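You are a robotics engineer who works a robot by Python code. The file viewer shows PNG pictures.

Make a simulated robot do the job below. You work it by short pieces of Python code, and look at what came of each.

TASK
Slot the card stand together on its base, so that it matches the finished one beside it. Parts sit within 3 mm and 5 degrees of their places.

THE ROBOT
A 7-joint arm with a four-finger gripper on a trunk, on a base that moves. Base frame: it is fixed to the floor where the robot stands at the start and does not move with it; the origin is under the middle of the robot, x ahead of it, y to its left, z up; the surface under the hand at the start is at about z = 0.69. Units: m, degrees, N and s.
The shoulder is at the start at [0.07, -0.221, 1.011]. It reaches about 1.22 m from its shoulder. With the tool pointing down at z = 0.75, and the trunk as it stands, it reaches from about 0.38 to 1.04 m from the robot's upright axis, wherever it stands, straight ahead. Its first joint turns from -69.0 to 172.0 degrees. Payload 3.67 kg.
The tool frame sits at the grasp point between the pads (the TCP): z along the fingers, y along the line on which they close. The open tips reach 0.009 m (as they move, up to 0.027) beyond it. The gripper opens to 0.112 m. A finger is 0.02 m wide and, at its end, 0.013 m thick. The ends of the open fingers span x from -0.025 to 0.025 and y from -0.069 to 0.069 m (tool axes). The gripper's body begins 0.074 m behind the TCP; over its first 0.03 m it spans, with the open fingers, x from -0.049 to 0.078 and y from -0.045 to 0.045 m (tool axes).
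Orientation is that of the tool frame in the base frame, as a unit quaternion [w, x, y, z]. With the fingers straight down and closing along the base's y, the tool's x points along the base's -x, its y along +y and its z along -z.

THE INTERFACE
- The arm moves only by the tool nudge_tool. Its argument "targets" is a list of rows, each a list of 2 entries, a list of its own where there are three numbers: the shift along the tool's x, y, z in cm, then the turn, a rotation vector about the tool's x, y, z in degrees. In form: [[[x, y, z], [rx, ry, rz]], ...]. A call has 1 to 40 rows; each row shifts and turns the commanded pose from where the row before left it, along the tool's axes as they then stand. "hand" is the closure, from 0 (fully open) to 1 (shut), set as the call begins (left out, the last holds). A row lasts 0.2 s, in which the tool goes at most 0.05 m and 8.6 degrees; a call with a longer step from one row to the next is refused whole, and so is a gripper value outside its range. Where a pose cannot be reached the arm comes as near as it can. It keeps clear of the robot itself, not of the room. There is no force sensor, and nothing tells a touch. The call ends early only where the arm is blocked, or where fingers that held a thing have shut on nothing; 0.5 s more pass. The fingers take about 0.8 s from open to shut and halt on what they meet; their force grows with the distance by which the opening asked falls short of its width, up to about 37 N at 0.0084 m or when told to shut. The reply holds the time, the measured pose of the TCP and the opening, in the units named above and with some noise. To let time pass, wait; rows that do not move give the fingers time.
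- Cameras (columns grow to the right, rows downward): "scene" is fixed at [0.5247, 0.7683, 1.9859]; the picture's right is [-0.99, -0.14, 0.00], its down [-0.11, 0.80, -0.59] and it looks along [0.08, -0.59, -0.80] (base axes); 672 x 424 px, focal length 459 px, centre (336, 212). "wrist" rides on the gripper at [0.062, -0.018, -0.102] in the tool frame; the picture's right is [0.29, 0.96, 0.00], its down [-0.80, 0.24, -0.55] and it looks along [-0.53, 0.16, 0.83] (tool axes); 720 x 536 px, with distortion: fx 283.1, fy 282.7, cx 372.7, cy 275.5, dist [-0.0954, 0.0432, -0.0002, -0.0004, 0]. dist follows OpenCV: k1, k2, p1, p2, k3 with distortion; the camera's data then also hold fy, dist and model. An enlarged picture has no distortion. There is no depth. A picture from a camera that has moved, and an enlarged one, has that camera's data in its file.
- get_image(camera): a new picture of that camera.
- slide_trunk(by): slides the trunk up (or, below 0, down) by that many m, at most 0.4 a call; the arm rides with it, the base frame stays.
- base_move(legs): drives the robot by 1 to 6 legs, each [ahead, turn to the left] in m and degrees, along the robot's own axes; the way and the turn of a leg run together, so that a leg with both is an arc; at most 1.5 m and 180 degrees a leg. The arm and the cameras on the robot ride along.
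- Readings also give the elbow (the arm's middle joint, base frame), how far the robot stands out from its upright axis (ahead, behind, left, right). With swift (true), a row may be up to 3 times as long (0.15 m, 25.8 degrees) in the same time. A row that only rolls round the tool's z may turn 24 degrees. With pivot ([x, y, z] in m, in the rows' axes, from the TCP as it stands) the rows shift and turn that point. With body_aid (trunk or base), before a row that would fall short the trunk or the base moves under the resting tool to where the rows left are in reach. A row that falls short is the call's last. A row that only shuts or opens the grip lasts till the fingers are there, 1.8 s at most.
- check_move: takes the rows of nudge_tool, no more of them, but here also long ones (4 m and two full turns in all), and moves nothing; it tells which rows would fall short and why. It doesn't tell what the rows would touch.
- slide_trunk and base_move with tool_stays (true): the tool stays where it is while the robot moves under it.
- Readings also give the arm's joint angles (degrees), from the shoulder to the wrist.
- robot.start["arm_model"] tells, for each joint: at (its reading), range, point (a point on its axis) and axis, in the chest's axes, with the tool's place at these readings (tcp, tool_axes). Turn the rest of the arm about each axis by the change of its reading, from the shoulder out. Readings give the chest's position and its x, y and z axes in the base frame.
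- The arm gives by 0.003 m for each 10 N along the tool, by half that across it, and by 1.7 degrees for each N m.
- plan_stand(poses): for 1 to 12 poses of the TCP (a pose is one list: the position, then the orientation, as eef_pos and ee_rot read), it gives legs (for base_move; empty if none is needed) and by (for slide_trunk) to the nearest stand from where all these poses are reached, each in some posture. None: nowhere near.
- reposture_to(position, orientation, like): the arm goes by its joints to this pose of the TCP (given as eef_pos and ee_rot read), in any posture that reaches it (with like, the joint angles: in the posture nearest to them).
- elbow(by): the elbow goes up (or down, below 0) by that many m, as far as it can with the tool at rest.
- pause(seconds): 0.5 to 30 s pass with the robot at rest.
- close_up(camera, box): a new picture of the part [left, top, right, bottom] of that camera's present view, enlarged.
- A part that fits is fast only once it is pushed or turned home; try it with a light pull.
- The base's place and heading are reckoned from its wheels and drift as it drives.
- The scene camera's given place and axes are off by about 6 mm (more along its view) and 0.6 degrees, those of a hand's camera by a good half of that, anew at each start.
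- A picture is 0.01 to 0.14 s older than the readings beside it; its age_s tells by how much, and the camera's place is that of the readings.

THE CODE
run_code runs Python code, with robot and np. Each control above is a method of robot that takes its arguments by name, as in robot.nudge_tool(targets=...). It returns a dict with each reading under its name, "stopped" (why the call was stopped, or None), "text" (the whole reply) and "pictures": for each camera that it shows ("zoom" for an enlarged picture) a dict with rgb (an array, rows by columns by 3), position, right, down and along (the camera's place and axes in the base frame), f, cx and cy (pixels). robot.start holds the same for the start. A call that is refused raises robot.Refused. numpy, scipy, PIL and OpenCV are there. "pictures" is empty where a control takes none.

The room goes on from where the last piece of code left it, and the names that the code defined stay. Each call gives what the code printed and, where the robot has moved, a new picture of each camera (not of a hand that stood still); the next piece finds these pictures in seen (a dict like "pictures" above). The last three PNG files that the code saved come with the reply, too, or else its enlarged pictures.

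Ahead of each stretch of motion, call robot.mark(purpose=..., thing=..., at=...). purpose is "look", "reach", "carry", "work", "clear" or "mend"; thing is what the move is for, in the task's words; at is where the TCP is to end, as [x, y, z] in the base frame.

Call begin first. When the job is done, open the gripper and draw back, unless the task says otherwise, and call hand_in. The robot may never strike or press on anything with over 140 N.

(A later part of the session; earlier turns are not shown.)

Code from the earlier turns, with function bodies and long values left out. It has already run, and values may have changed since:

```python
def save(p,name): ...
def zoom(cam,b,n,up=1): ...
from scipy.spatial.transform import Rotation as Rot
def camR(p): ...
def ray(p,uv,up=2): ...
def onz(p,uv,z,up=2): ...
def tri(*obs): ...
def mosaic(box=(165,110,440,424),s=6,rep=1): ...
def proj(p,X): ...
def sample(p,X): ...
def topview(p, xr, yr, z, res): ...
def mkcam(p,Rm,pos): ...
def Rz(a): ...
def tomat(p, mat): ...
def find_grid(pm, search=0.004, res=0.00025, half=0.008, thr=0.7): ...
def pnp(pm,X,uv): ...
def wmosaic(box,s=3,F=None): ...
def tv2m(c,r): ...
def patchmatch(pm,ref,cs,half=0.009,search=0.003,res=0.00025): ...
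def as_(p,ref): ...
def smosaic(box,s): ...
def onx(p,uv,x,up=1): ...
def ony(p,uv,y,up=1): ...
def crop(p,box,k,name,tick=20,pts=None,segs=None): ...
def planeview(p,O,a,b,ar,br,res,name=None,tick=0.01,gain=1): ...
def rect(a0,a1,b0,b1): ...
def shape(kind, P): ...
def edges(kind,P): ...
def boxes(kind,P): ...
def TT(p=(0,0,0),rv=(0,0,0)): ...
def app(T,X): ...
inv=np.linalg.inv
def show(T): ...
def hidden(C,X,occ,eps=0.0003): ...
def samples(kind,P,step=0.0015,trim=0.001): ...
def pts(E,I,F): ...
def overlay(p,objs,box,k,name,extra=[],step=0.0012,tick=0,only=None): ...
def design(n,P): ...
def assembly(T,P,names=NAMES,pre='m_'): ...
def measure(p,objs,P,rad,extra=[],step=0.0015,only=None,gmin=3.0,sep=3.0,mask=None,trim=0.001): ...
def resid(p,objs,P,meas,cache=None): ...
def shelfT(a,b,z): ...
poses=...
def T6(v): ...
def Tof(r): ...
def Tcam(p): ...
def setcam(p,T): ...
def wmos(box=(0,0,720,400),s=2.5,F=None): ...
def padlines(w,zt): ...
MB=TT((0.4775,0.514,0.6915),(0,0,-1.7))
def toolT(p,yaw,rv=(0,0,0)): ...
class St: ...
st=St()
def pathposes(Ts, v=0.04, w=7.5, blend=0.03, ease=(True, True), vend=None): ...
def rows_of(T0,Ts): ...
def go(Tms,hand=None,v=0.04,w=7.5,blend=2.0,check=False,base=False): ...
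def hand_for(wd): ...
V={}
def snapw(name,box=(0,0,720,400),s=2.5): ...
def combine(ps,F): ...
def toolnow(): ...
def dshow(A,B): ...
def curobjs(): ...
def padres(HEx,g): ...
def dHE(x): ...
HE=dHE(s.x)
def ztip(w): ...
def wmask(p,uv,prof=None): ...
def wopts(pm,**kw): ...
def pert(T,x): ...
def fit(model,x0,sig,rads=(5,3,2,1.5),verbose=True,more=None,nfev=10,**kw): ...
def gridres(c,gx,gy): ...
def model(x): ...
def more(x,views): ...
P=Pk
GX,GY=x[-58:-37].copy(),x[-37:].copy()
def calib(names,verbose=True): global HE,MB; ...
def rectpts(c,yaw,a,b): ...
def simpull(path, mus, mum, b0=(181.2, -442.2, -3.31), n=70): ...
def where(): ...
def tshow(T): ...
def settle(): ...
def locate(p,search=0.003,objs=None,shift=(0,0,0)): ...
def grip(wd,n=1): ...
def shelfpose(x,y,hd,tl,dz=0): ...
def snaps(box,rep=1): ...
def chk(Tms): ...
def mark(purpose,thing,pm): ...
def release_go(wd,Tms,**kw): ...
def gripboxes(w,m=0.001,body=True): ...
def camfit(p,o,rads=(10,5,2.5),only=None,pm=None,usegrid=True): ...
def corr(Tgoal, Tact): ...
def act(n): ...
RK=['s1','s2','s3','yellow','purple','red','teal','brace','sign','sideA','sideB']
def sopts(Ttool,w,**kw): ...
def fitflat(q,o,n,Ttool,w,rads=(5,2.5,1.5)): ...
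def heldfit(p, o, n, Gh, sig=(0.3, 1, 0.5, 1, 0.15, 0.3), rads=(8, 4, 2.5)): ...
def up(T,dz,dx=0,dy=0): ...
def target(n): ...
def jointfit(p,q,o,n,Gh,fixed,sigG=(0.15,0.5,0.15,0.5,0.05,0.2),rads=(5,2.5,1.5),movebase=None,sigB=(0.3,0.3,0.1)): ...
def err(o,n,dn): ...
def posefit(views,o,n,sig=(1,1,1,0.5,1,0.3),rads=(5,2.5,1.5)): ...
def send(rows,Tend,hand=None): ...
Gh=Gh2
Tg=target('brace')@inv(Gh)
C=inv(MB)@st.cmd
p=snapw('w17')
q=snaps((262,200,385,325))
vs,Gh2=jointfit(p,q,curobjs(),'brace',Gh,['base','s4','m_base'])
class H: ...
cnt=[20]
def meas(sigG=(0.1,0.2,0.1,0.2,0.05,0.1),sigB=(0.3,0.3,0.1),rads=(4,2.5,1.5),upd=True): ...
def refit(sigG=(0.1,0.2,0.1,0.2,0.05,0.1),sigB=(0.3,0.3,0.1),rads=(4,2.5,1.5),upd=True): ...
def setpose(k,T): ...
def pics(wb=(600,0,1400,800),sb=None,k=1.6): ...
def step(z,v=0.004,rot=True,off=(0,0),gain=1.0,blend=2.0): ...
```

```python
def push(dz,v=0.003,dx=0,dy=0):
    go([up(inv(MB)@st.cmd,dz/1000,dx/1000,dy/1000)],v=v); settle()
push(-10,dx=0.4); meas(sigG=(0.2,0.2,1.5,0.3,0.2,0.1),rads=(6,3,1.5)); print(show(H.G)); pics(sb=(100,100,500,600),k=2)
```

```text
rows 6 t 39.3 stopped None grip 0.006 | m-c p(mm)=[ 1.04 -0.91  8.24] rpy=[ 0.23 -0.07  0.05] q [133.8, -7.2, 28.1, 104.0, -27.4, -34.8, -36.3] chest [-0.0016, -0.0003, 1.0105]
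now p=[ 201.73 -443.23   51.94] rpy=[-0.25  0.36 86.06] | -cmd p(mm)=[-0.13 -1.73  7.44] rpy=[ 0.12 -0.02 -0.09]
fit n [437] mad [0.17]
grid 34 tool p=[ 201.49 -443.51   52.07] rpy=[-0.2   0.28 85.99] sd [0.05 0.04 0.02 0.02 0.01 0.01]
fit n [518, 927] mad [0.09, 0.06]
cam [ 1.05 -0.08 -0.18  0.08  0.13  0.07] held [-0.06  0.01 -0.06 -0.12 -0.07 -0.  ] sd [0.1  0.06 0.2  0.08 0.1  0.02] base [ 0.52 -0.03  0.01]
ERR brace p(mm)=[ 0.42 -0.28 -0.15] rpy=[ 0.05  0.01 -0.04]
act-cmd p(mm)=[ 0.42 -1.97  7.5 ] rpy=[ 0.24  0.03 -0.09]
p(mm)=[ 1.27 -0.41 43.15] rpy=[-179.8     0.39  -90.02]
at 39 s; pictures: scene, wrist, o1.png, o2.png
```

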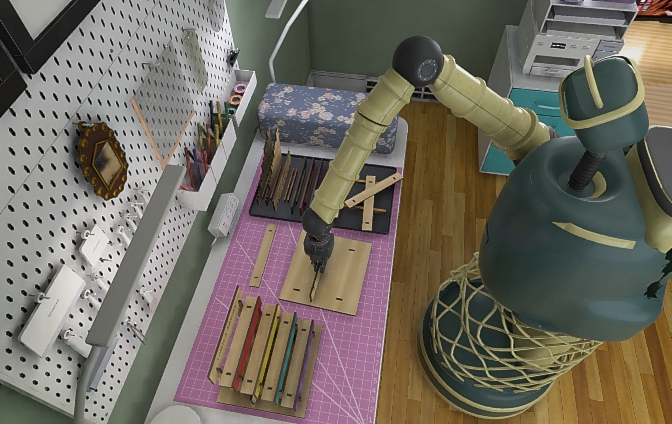

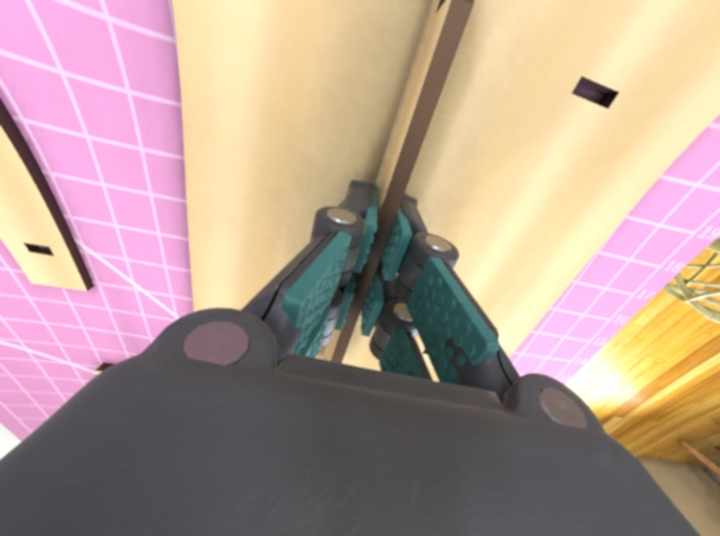

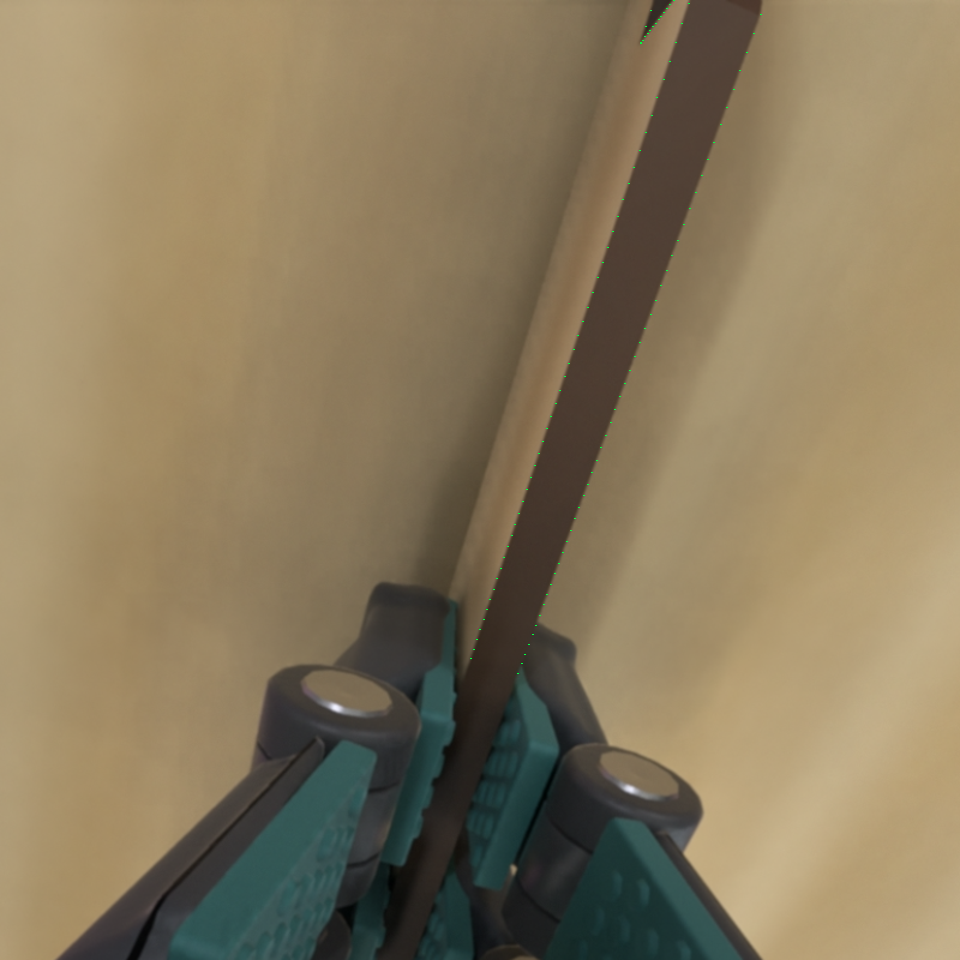

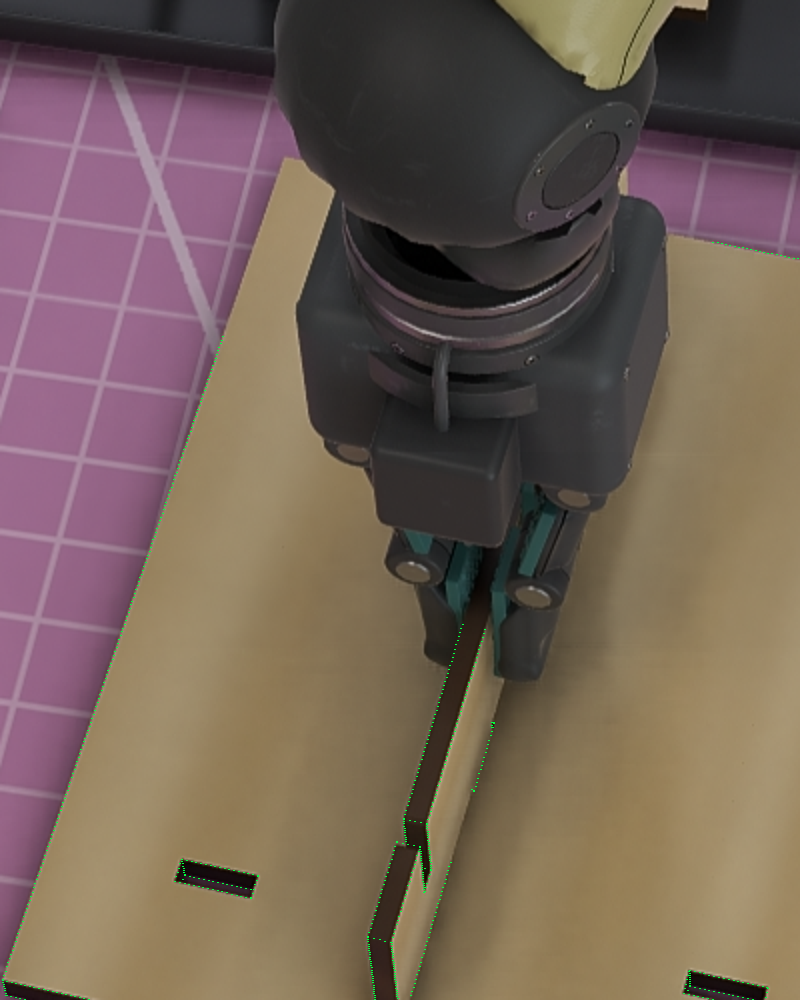

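```python
def pullcheck(sigG=(0.05,0.1,0.1,0.2,0.05,0.1)):
    cnt[0]+=1; nm='w%d'%cnt[0]; p=snapw(nm); q=snaps(H.box); H.q=q; H.last=nm
    return pullfit(sigG)
def pullfit(sigG=(0.05,0.1,0.1,0.2,0.05,0.1)):
    p=V[H.last]; q=H.q
    o=curobjs(); n=H.n; pm=locate(p); T0=Tcam(pm); kd=o[n][0]; w=max(p['grip'],0.0062); Tb0=o['base'][1]
    def model(x):
        c=setcam(pm,pert(T0,x[:6])); Tt=Tcam(c)@inv(HE); o2=dict(o); D=pert(Tb0,x[12:18])@inv(Tb0)
        for k in H.placed: o2[k]=(o[k][0],D@o[k][1])
        o2[n]=(kd,Tt@pert(H.G,x[6:12]))
        return P,[(c,o2,wopts(c,sep=5,only=H.fixed+[n],k=2,trim=0.0017)),(q,o2,sopts(Tt,w,only=H.fixed+[n],trim=0.0015))]
    x,sd=fit(model,np.zeros(18),[1]*3+[0.1]*3+list(sigG)+[1,1,2,1,1,0.3],rads=(7,4,2.5,1.5),more=lambda x,v:gridres(v[0][0],GX,GY)*2)
    vs=model(x)[1]; H.vs=vs; p['Tm']=Tcam(vs[0][0]); print('held',x[6:12].round(2),'BASE moved',x[12:].round(2),'sd',sd[12:].round(2))
    H.E=err(vs[0][1],n,H.dn); print('tool',tshow(act(H.last)),'act-cmd',dshow(act(H.last),inv(MB)@st.cmd))
push(10.0,v=0.004); pullcheck(); pics(wb=None,k=1.4)
```

```text
rows 5 t 40.8 stopped None grip 0.006 | m-c p(mm)=[ 0.23 -0.81  0.94] rpy=[ 0.23 -0.07  0.05] q [134.0, -6.7, 28.6, 104.1, -28.1, -35.4, -35.6] chest [0.0005, -0.0011, 1.0095]
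now p=[ 201.95 -443.16   54.7 ] rpy=[-0.21  0.41 86.06] | -cmd p(mm)=[ 0.09 -1.66  0.2 ] rpy=[ 0.16  0.02 -0.09]
grid 34 [0.06 0.05]
fit n [563, 977] mad [0.1, 0.07]
held [ 0.    0.03  0.01 -0.05  0.01 -0.01] BASE moved [ 0.13  0.14 -0.    0.05  0.02  0.02] sd [0.03 0.03 0.03 0.02 0.02 0.02]
ERR brace p(mm)=[ 0.26 -0.25  2.48] rpy=[-0.08  0.09 -0.04]
tool p=[ 202.27 -443.23   54.62] rpy=[-0.19  0.47 86.07] act-cmd p(mm)=[ 0.47 -1.73  0.12] rpy=[ 0.17  0.1  -0.09]
at 41 s; pictures: scene, wrist, o1.png, o2.png
```

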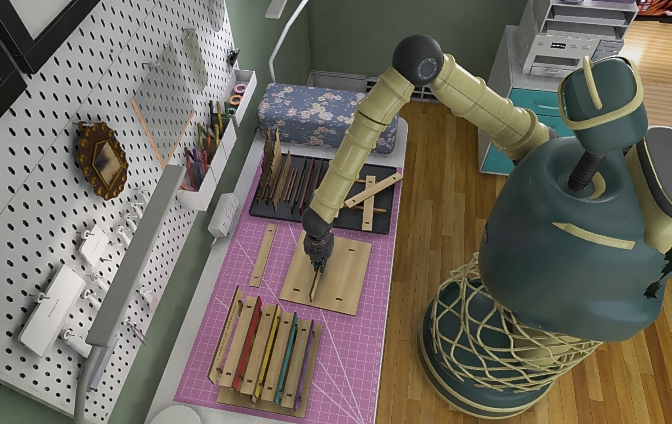

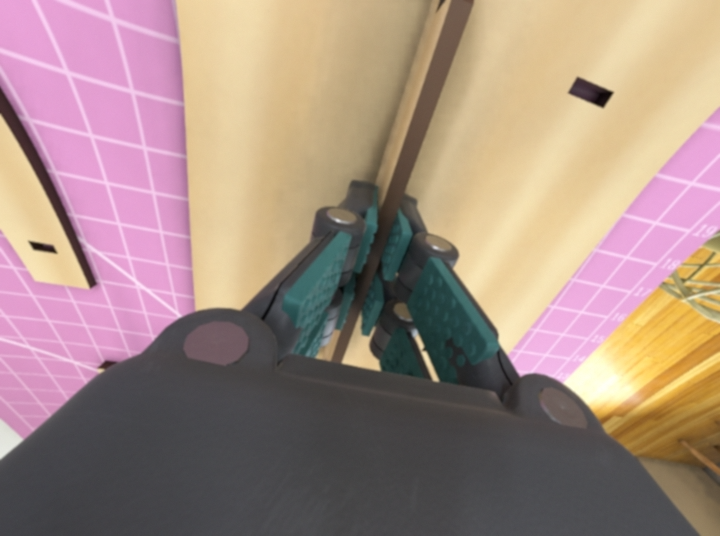

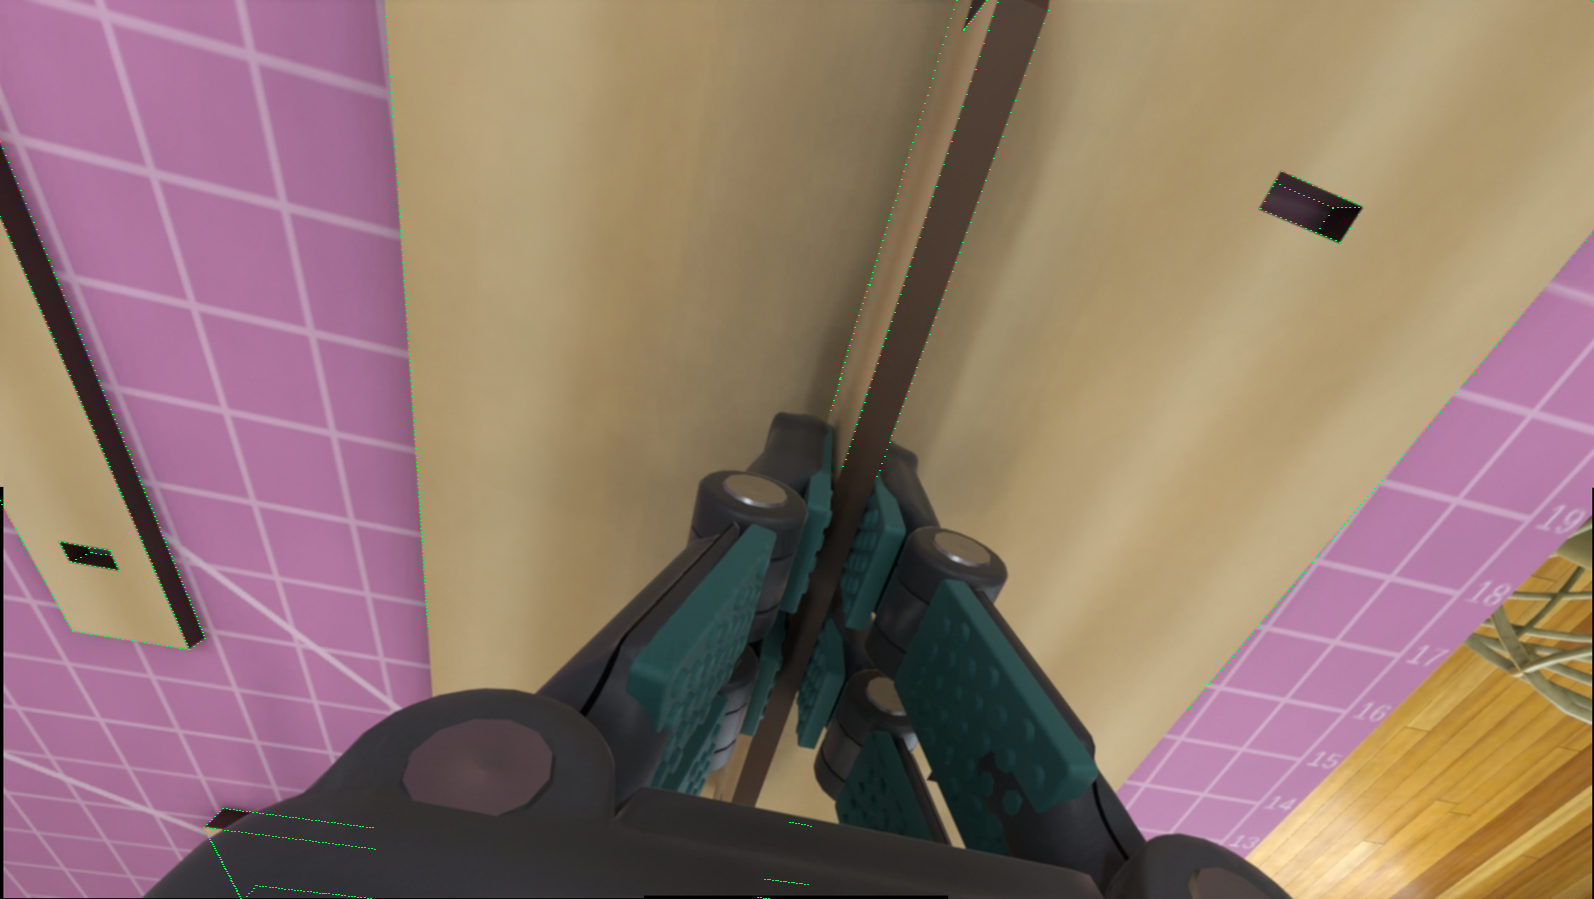

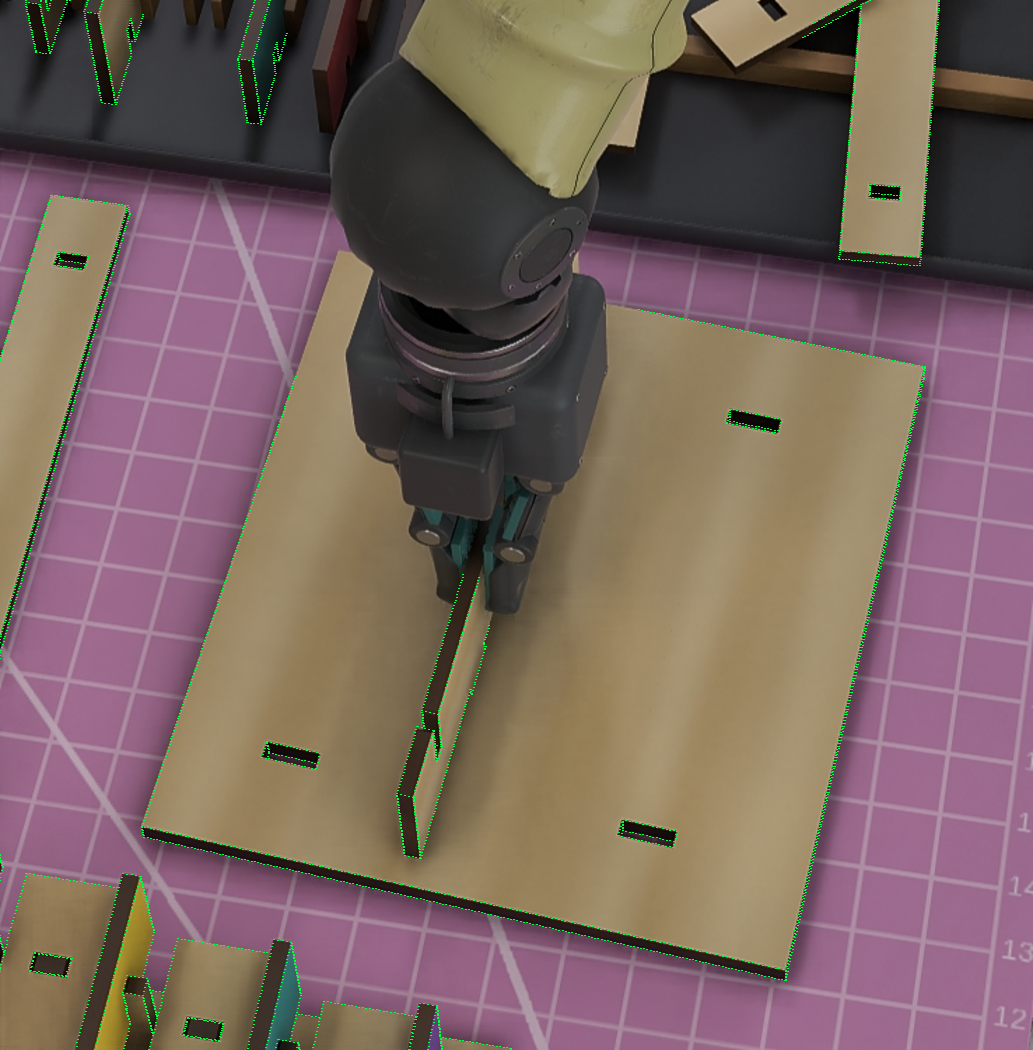

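```python
step(13,v=0.004,rot=False); meas(); 
step(10,v=0.003,rot=False); meas(); pics(sb=(100,100,500,600),k=1.2)
```

```text
dcmd p(mm)=[-0.4   0.12 10.52] rpy=[0. 0. 0.]
rows 5 t 42.2 stopped None grip 0.006 | m-c p(mm)=[0.03 0.65 0.62] rpy=[ 0.16  0.17 -0.03] q [134.8, -6.4, 29.0, 104.2, -27.8, -36.4, -35.8] chest [0.0008, -0.0011, 1.0095]
now p=[ 201.61 -441.26   65.9 ] rpy=[-0.21  0.45 85.97] | -cmd p(mm)=[0.22 0.11 0.88] rpy=[ 0.15  0.06 -0.19]
fit n [534] mad [0.12]
grid 41 tool p=[ 201.76 -442.43   65.9 ] rpy=[-0.23  0.43 86.06] sd [0.04 0.04 0.02 0.01 0.01 0.  ]
fit n [634, 968] mad [0.11, 0.06]
cam [ 0.25  0.1  -0.06  0.01  0.03  0.  ] held [ 0.    0.02  0.01 -0.03  0.   -0.01] sd [0.04 0.03 0.08 0.03 0.04 0.02] base [ 0.14  0.1  -0.  ]
ERR brace p(mm)=[-0.11  0.65 13.7 ] rpy=[-0.06  0.08 -0.03]
act-cmd p(mm)=[ 0.55 -0.95  0.84] rpy=[ 0.14  0.08 -0.1 ]
dcmd p(mm)=[ 0.06 -0.66 -3.7 ] rpy=[0. 0. 0.]
rows 4 t 43.1 stopped None grip 0.006 | m-c p(mm)=[ 0.79 -0.29  1.32] rpy=[ 0.32  0.16 -0.03] q [134.6, -6.4, 28.9, 104.3, -27.9, -36.0, -35.8] chest [0.0007, -0.0012, 1.0095]
now p=[ 200.9  -443.99   63.4 ] rpy=[-0.2   0.38 86.08] | -cmd p(mm)=[-0.63 -1.93  2.08] rpy=[ 0.16 -0.   -0.08]
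fit n [514] mad [0.12]
grid 40 tool p=[ 201.51 -443.56   62.86] rpy=[-0.17  0.48 86.07] sd [0.04 0.04 0.02 0.01 0.01 0.  ]
fit n [611, 986] mad [0.11, 0.07]
cam [ 0.06  0.02 -0.   -0.    0.01  0.  ] held [-0.   -0.    0.01  0.    0.    0.  ] sd [0.05 0.03 0.09 0.03 0.04 0.02] base [0.02 0.   0.  ]
ERR brace p(mm)=[-0.47 -0.56 10.69] rpy=[-0.01  0.12 -0.02]
act-cmd p(mm)=[ 0.09 -1.51  1.53] rpy=[ 0.19  0.11 -0.09]
at 43 s; pictures: scene, wrist, o1.png, o2.png
```

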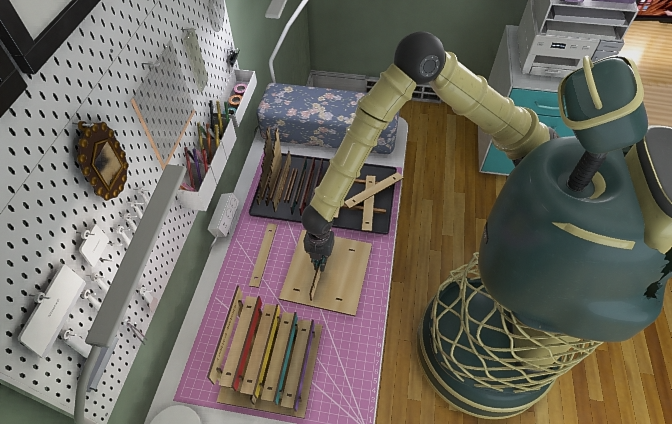

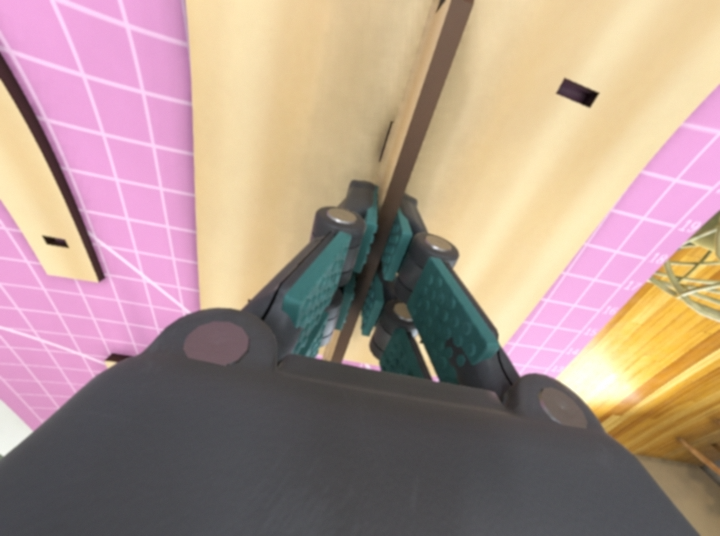

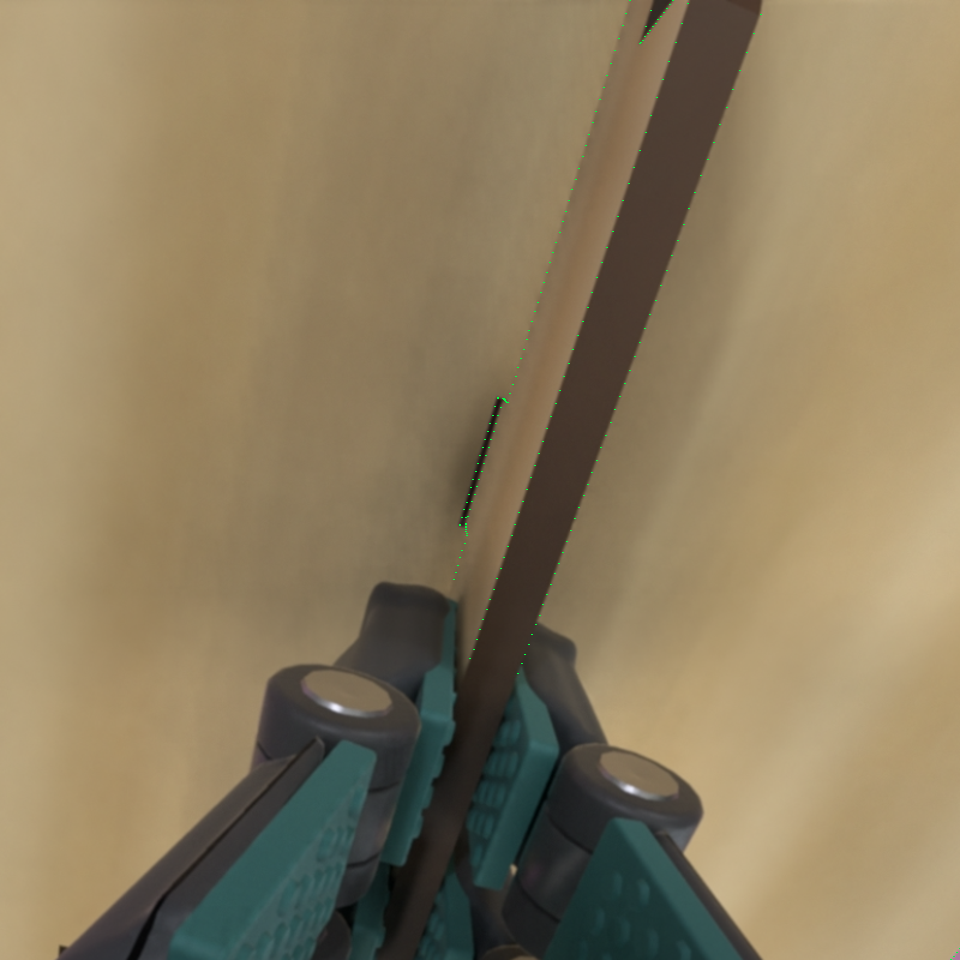

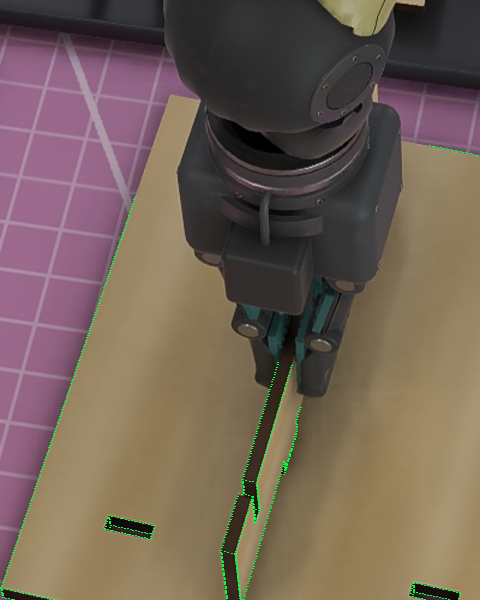

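```python
def insert(z,zc,v=0.003,extra=(0,0)):
    # sideways correction is finished by height zc, then straight down to z
    Ta=act(H.last); C=inv(MB)@st.cmd; d=target(H.dn)[:3,3]-(Ta@H.G)[:3,3]; d[:2]+=np.array(extra)/1000
    go([TT(d+[0,0,zc/1000])@C,TT(d+[0,0,z/1000])@C],v=[0.001,v],blend=1.0); settle()
insert(1.2,10,extra=(0.15,0)); E=meas(sigG=(0.2,0.2,0.5,0.3,0.1,0.1))
if E[2,3]<0.004:
    push(-14.5); meas(sigG=(0.2,0.2,1.5,0.3,0.2,0.1),rads=(6,3,1.5)); print(show(H.G))
pics(sb=(100,100,500,600),k=1.2)
```

```text
rows 5 t 44.4 stopped None grip 0.006 | m-c p(mm)=[ 0.13 -0.19  1.01] rpy=[ 0.32  0.16 -0.03] q [133.8, -6.8, 28.4, 104.1, -28.1, -35.2, -35.7] chest [0.0007, -0.0011, 1.0095]
now p=[ 202.16 -443.47   52.57] rpy=[-0.22  0.34 86.08] | -cmd p(mm)=[-0.02 -1.96  0.74] rpy=[ 0.15 -0.05 -0.07]
fit n [453] mad [0.13]
grid 34 tool p=[ 202.18 -443.53   52.51] rpy=[-0.19  0.46 86.06] sd [0.04 0.04 0.02 0.01 0.01 0.  ]
fit n [562, 977] mad [0.09, 0.06]
cam [-0.01 -0.    0.01 -0.   -0.    0.  ] held [-0.02 -0.   -0.03 -0.   -0.    0.  ] sd [0.09 0.03 0.18 0.04 0.07 0.02] base [-0.02 -0.04  0.01]
ERR brace p(mm)=[ 0.2  -0.47  0.39] rpy=[-0.03  0.09 -0.04]
act-cmd p(mm)=[ 0.06 -2.03  0.69] rpy=[ 0.17  0.08 -0.09]
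rows 7 t 45.9 stopped None grip 0.006 | m-c p(mm)=[ 0.03 -0.28 15.11] rpy=[ 0.13 -0.48  0.05] q [133.7, -7.0, 28.3, 104.0, -28.2, -34.9, -35.6] chest [-0.0017, -0.0001, 1.01]
now p=[ 203.05 -442.29   51.42] rpy=[-0.18  0.01 86.04] | -cmd p(mm)=[ 0.92 -0.8  14.09] rpy=[ 0.17 -0.37 -0.12]
fit n [419] mad [0.13]
grid 26 tool p=[ 202.24 -443.55   51.92] rpy=[-0.15  0.1  86.05] sd [0.05 0.07 0.02 0.01 0.01 0.01]
fit n [523, 951] mad [0.11, 0.06]
cam [ 0.06 -0.11  0.01  0.01  0.01  0.02] held [ 0.01  0.08 -0.04 -0.24  0.02 -0.01] sd [0.1  0.05 0.2  0.07 0.09 0.02] base [ 0.03 -0.01  0.  ]
ERR brace p(mm)=[ 0.44 -0.51 -0.16] rpy=[ 0.02 -0.01 -0.02]
act-cmd p(mm)=[ 0.15 -2.14 14.6 ] rpy=[ 0.22 -0.27 -0.08]
p(mm)=[ 1.26 -0.31 43.1 ] rpy=[-179.83    0.11  -90.03]
at 46 s; pictures: scene, wrist, o1.png, o2.png
```

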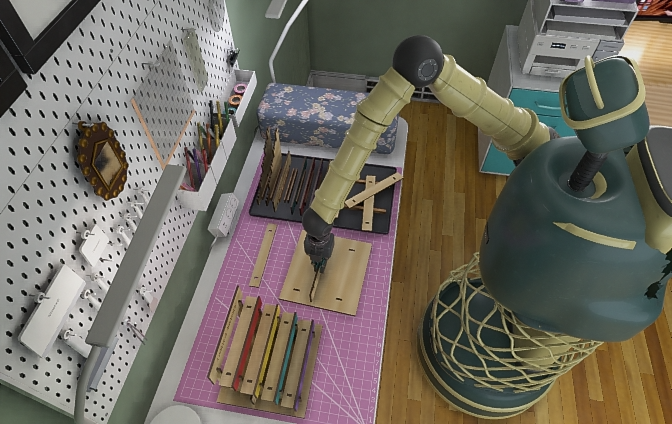

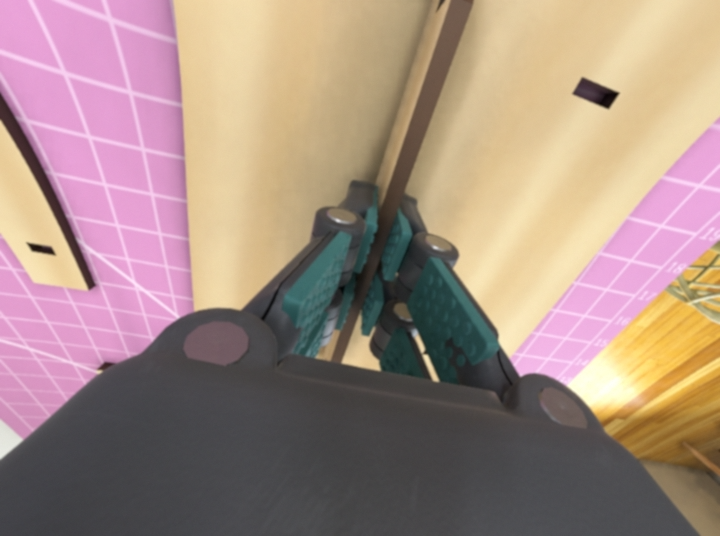

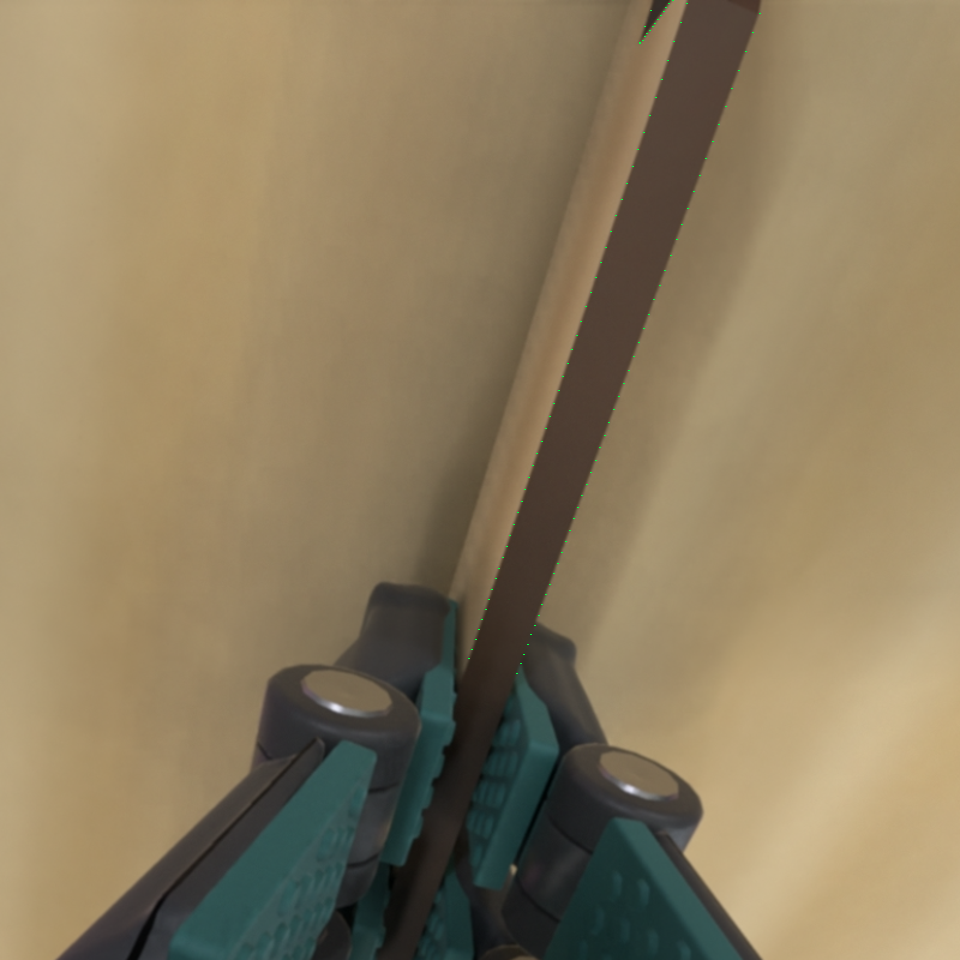

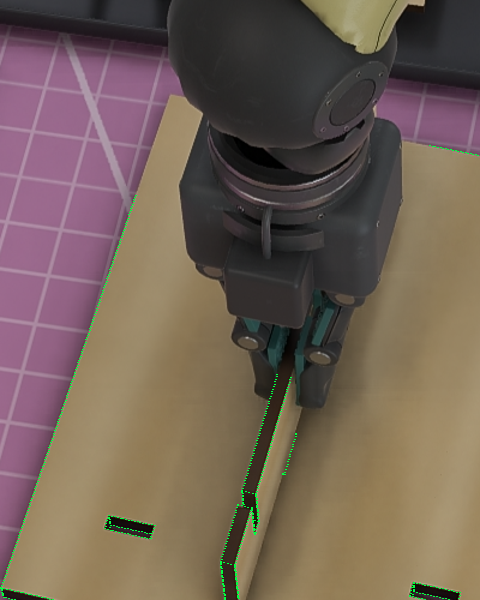

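```python
push(16.0,v=0.004); pullcheck(); pics(wb=None,k=1.0)
```

```text
rows 6 t 47.3 stopped None grip 0.006 | m-c p(mm)=[-0.87 -1.69  1.51] rpy=[ 0.15 -0.15  0.05] q [134.0, -6.8, 28.5, 104.2, -28.0, -35.3, -35.7] chest [0.0004, -0.0006, 1.0093]
now p=[ 201.89 -443.96   55.04] rpy=[-0.27  0.44 85.99] | -cmd p(mm)=[-0.31 -2.43  1.7 ] rpy=[ 0.09  0.06 -0.17]
grid 34 [0.05 0.05]
fit n [577, 965] mad [0.11, 0.07]
held [ 0.   -0.08 -0.04  0.15 -0.01  0.02] BASE moved [-0.28 -0.05 -0.01  0.05  0.03 -0.  ] sd [0.04 0.03 0.04 0.02 0.03 0.02]
ERR brace p(mm)=[-0.33 -0.49  1.58] rpy=[-0.07  0.14 -0.04]
tool p=[ 201.39 -443.59   53.61] rpy=[-0.17  0.45 86.07] act-cmd p(mm)=[-0.73 -2.07  0.27] rpy=[ 0.19  0.07 -0.09]
at 47 s; pictures: scene, wrist, o1.png, o2.png
```

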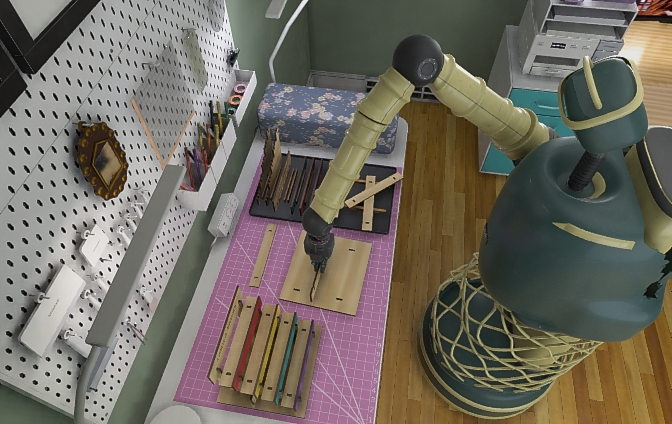

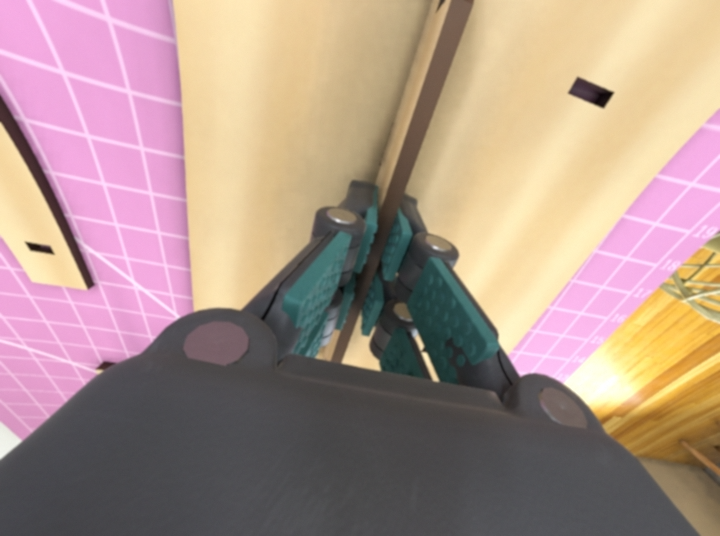

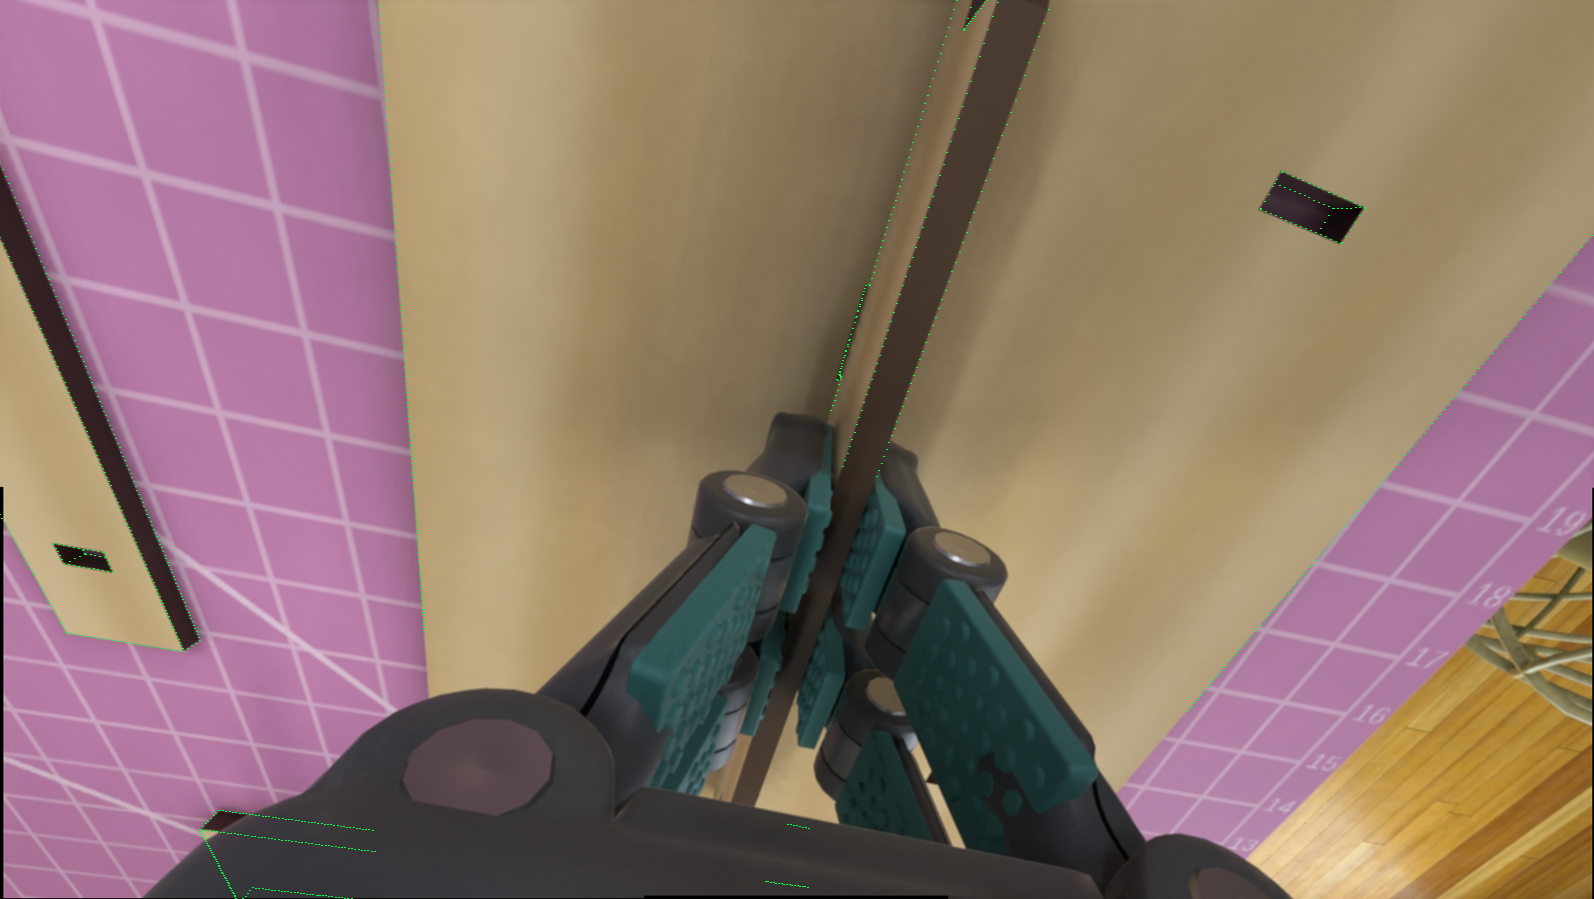

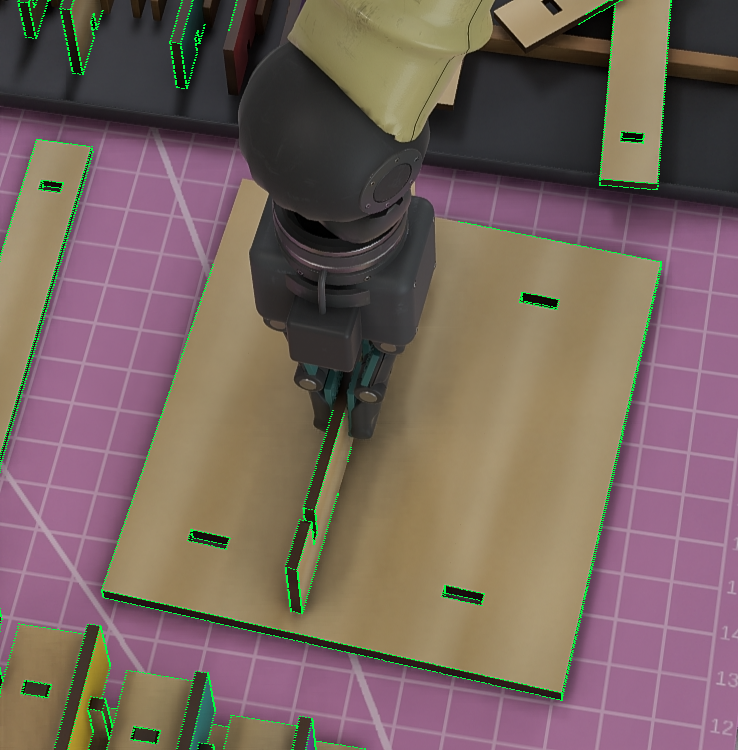

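```python
setpose('base',H.vs[0][1]['base'][1]); poses['base'][1][2:5]=[9,0,0]
push(-4.5,dx=0.3,dy=0.4)
mark('clear','brace',(0.2,-0.443,0.11))
grip(0.016)
C=inv(MB)@st.cmd
setpose('brace',target('brace')); H.placed=['base','brace']; H.fixed=['base','s4','brace']
mark('reach','side plate',(0.435,-0.77,0.108))
go([up(C,0.045),toolT((0.25,-0.5,0.14),88),toolT((0.42,-0.73,0.18),90),toolT((0.4358,-0.76,0.172),90),toolT((0.4358,-0.766,0.158),90)],v=[0.02,0.04,0.04,0.02,0.008]); settle()
RK.remove('brace')
p=snapw('a1'); o=curobjs(); pm=camfit(p,o,only=RK); overlay(pm,o,None,0.85,'o1.png',extra=wopts(pm)['extra'])
q=snaps((262,200,385,325),rep=2); fitflat(q,o,'base',act('a1'),0.016); o=curobjs()
T=posefit([(q,sopts(act('a1'),0.016,trim=0.0015))],o,'brace',sig=(0.5,0.5,0.05,0.02,3,0.3),rads=(7,4,2,1.5)); setpose('brace',T); o=curobjs(); err(o,'brace','brace')
overlay(q,o,None,1.3,'o2.png')
zoom('scene',[180,50,360,164],'g1',2);
```

```text
rows 4 t 48.2 stopped None grip 0.006 | m-c p(mm)=[ 0.91 -0.67  2.71] rpy=[ 0.15 -0.15  0.05] q [133.7, -6.9, 28.4, 104.0, -28.1, -35.1, -35.7] chest [0.0001, -0.0006, 1.0096]
now p=[ 202.25 -442.6    52.61] rpy=[-0.18  0.34 86.06] | -cmd p(mm)=[-0.21 -1.48  3.78] rpy=[ 0.18 -0.04 -0.1 ]
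rows 1 t 48.7 stopped None grip 0.0159 | m-c p(mm)=[ 0.41 -1.67  0.11] rpy=[ 0.15 -0.15  0.05] q [133.6, -7.0, 28.3, 104.0, -28.1, -35.0, -35.7] chest [0.0004, -0.0005, 1.0094]
rows 18 t 52.9 stopped None grip 0.0159 | m-c p(mm)=[ 1.   -0.44 -0.14] rpy=[ 0.03  0.14 -0.22] q [128.0, 18.9, 22.1, 76.8, -33.8, -59.8, -69.6] chest [0.0005, 0.0002, 1.01]
now p=[ 435.69 -768.26  158.58] rpy=[ 0.05  0.25 89.74] | -cmd p(mm)=[-0.18 -2.26  0.58] rpy=[ 0.06  0.25 -0.26]
fit n [2482] mad [0.24]
grid 7 tool p=[ 435.22 -767.99  158.31] rpy=[ 0.03  0.23 89.73] sd [0.01 0.02 0.03 0.01 0.01 0.  ]
fit n [763] mad [0.05]
base [ 182.21 -443.17    9.      0.      0.     -3.86]
fit n [562] mad [0.04]
brace d [ 0.8   0.31 -0.    0.    0.09 -0.  ] sd [0.03 0.09 0.05 0.02 0.05 0.01]
ERR brace p(mm)=[ 0.32  0.31 -0.  ] rpy=[-0.    0.09 -0.02]
g1 {'f': 1708.0, 'cx': 581.5, 'cy': 602.5, 'rgb': (424, 672, 3)}
at 53 s; pictures: scene, wrist, o1.png, o2.png, g1.png
```

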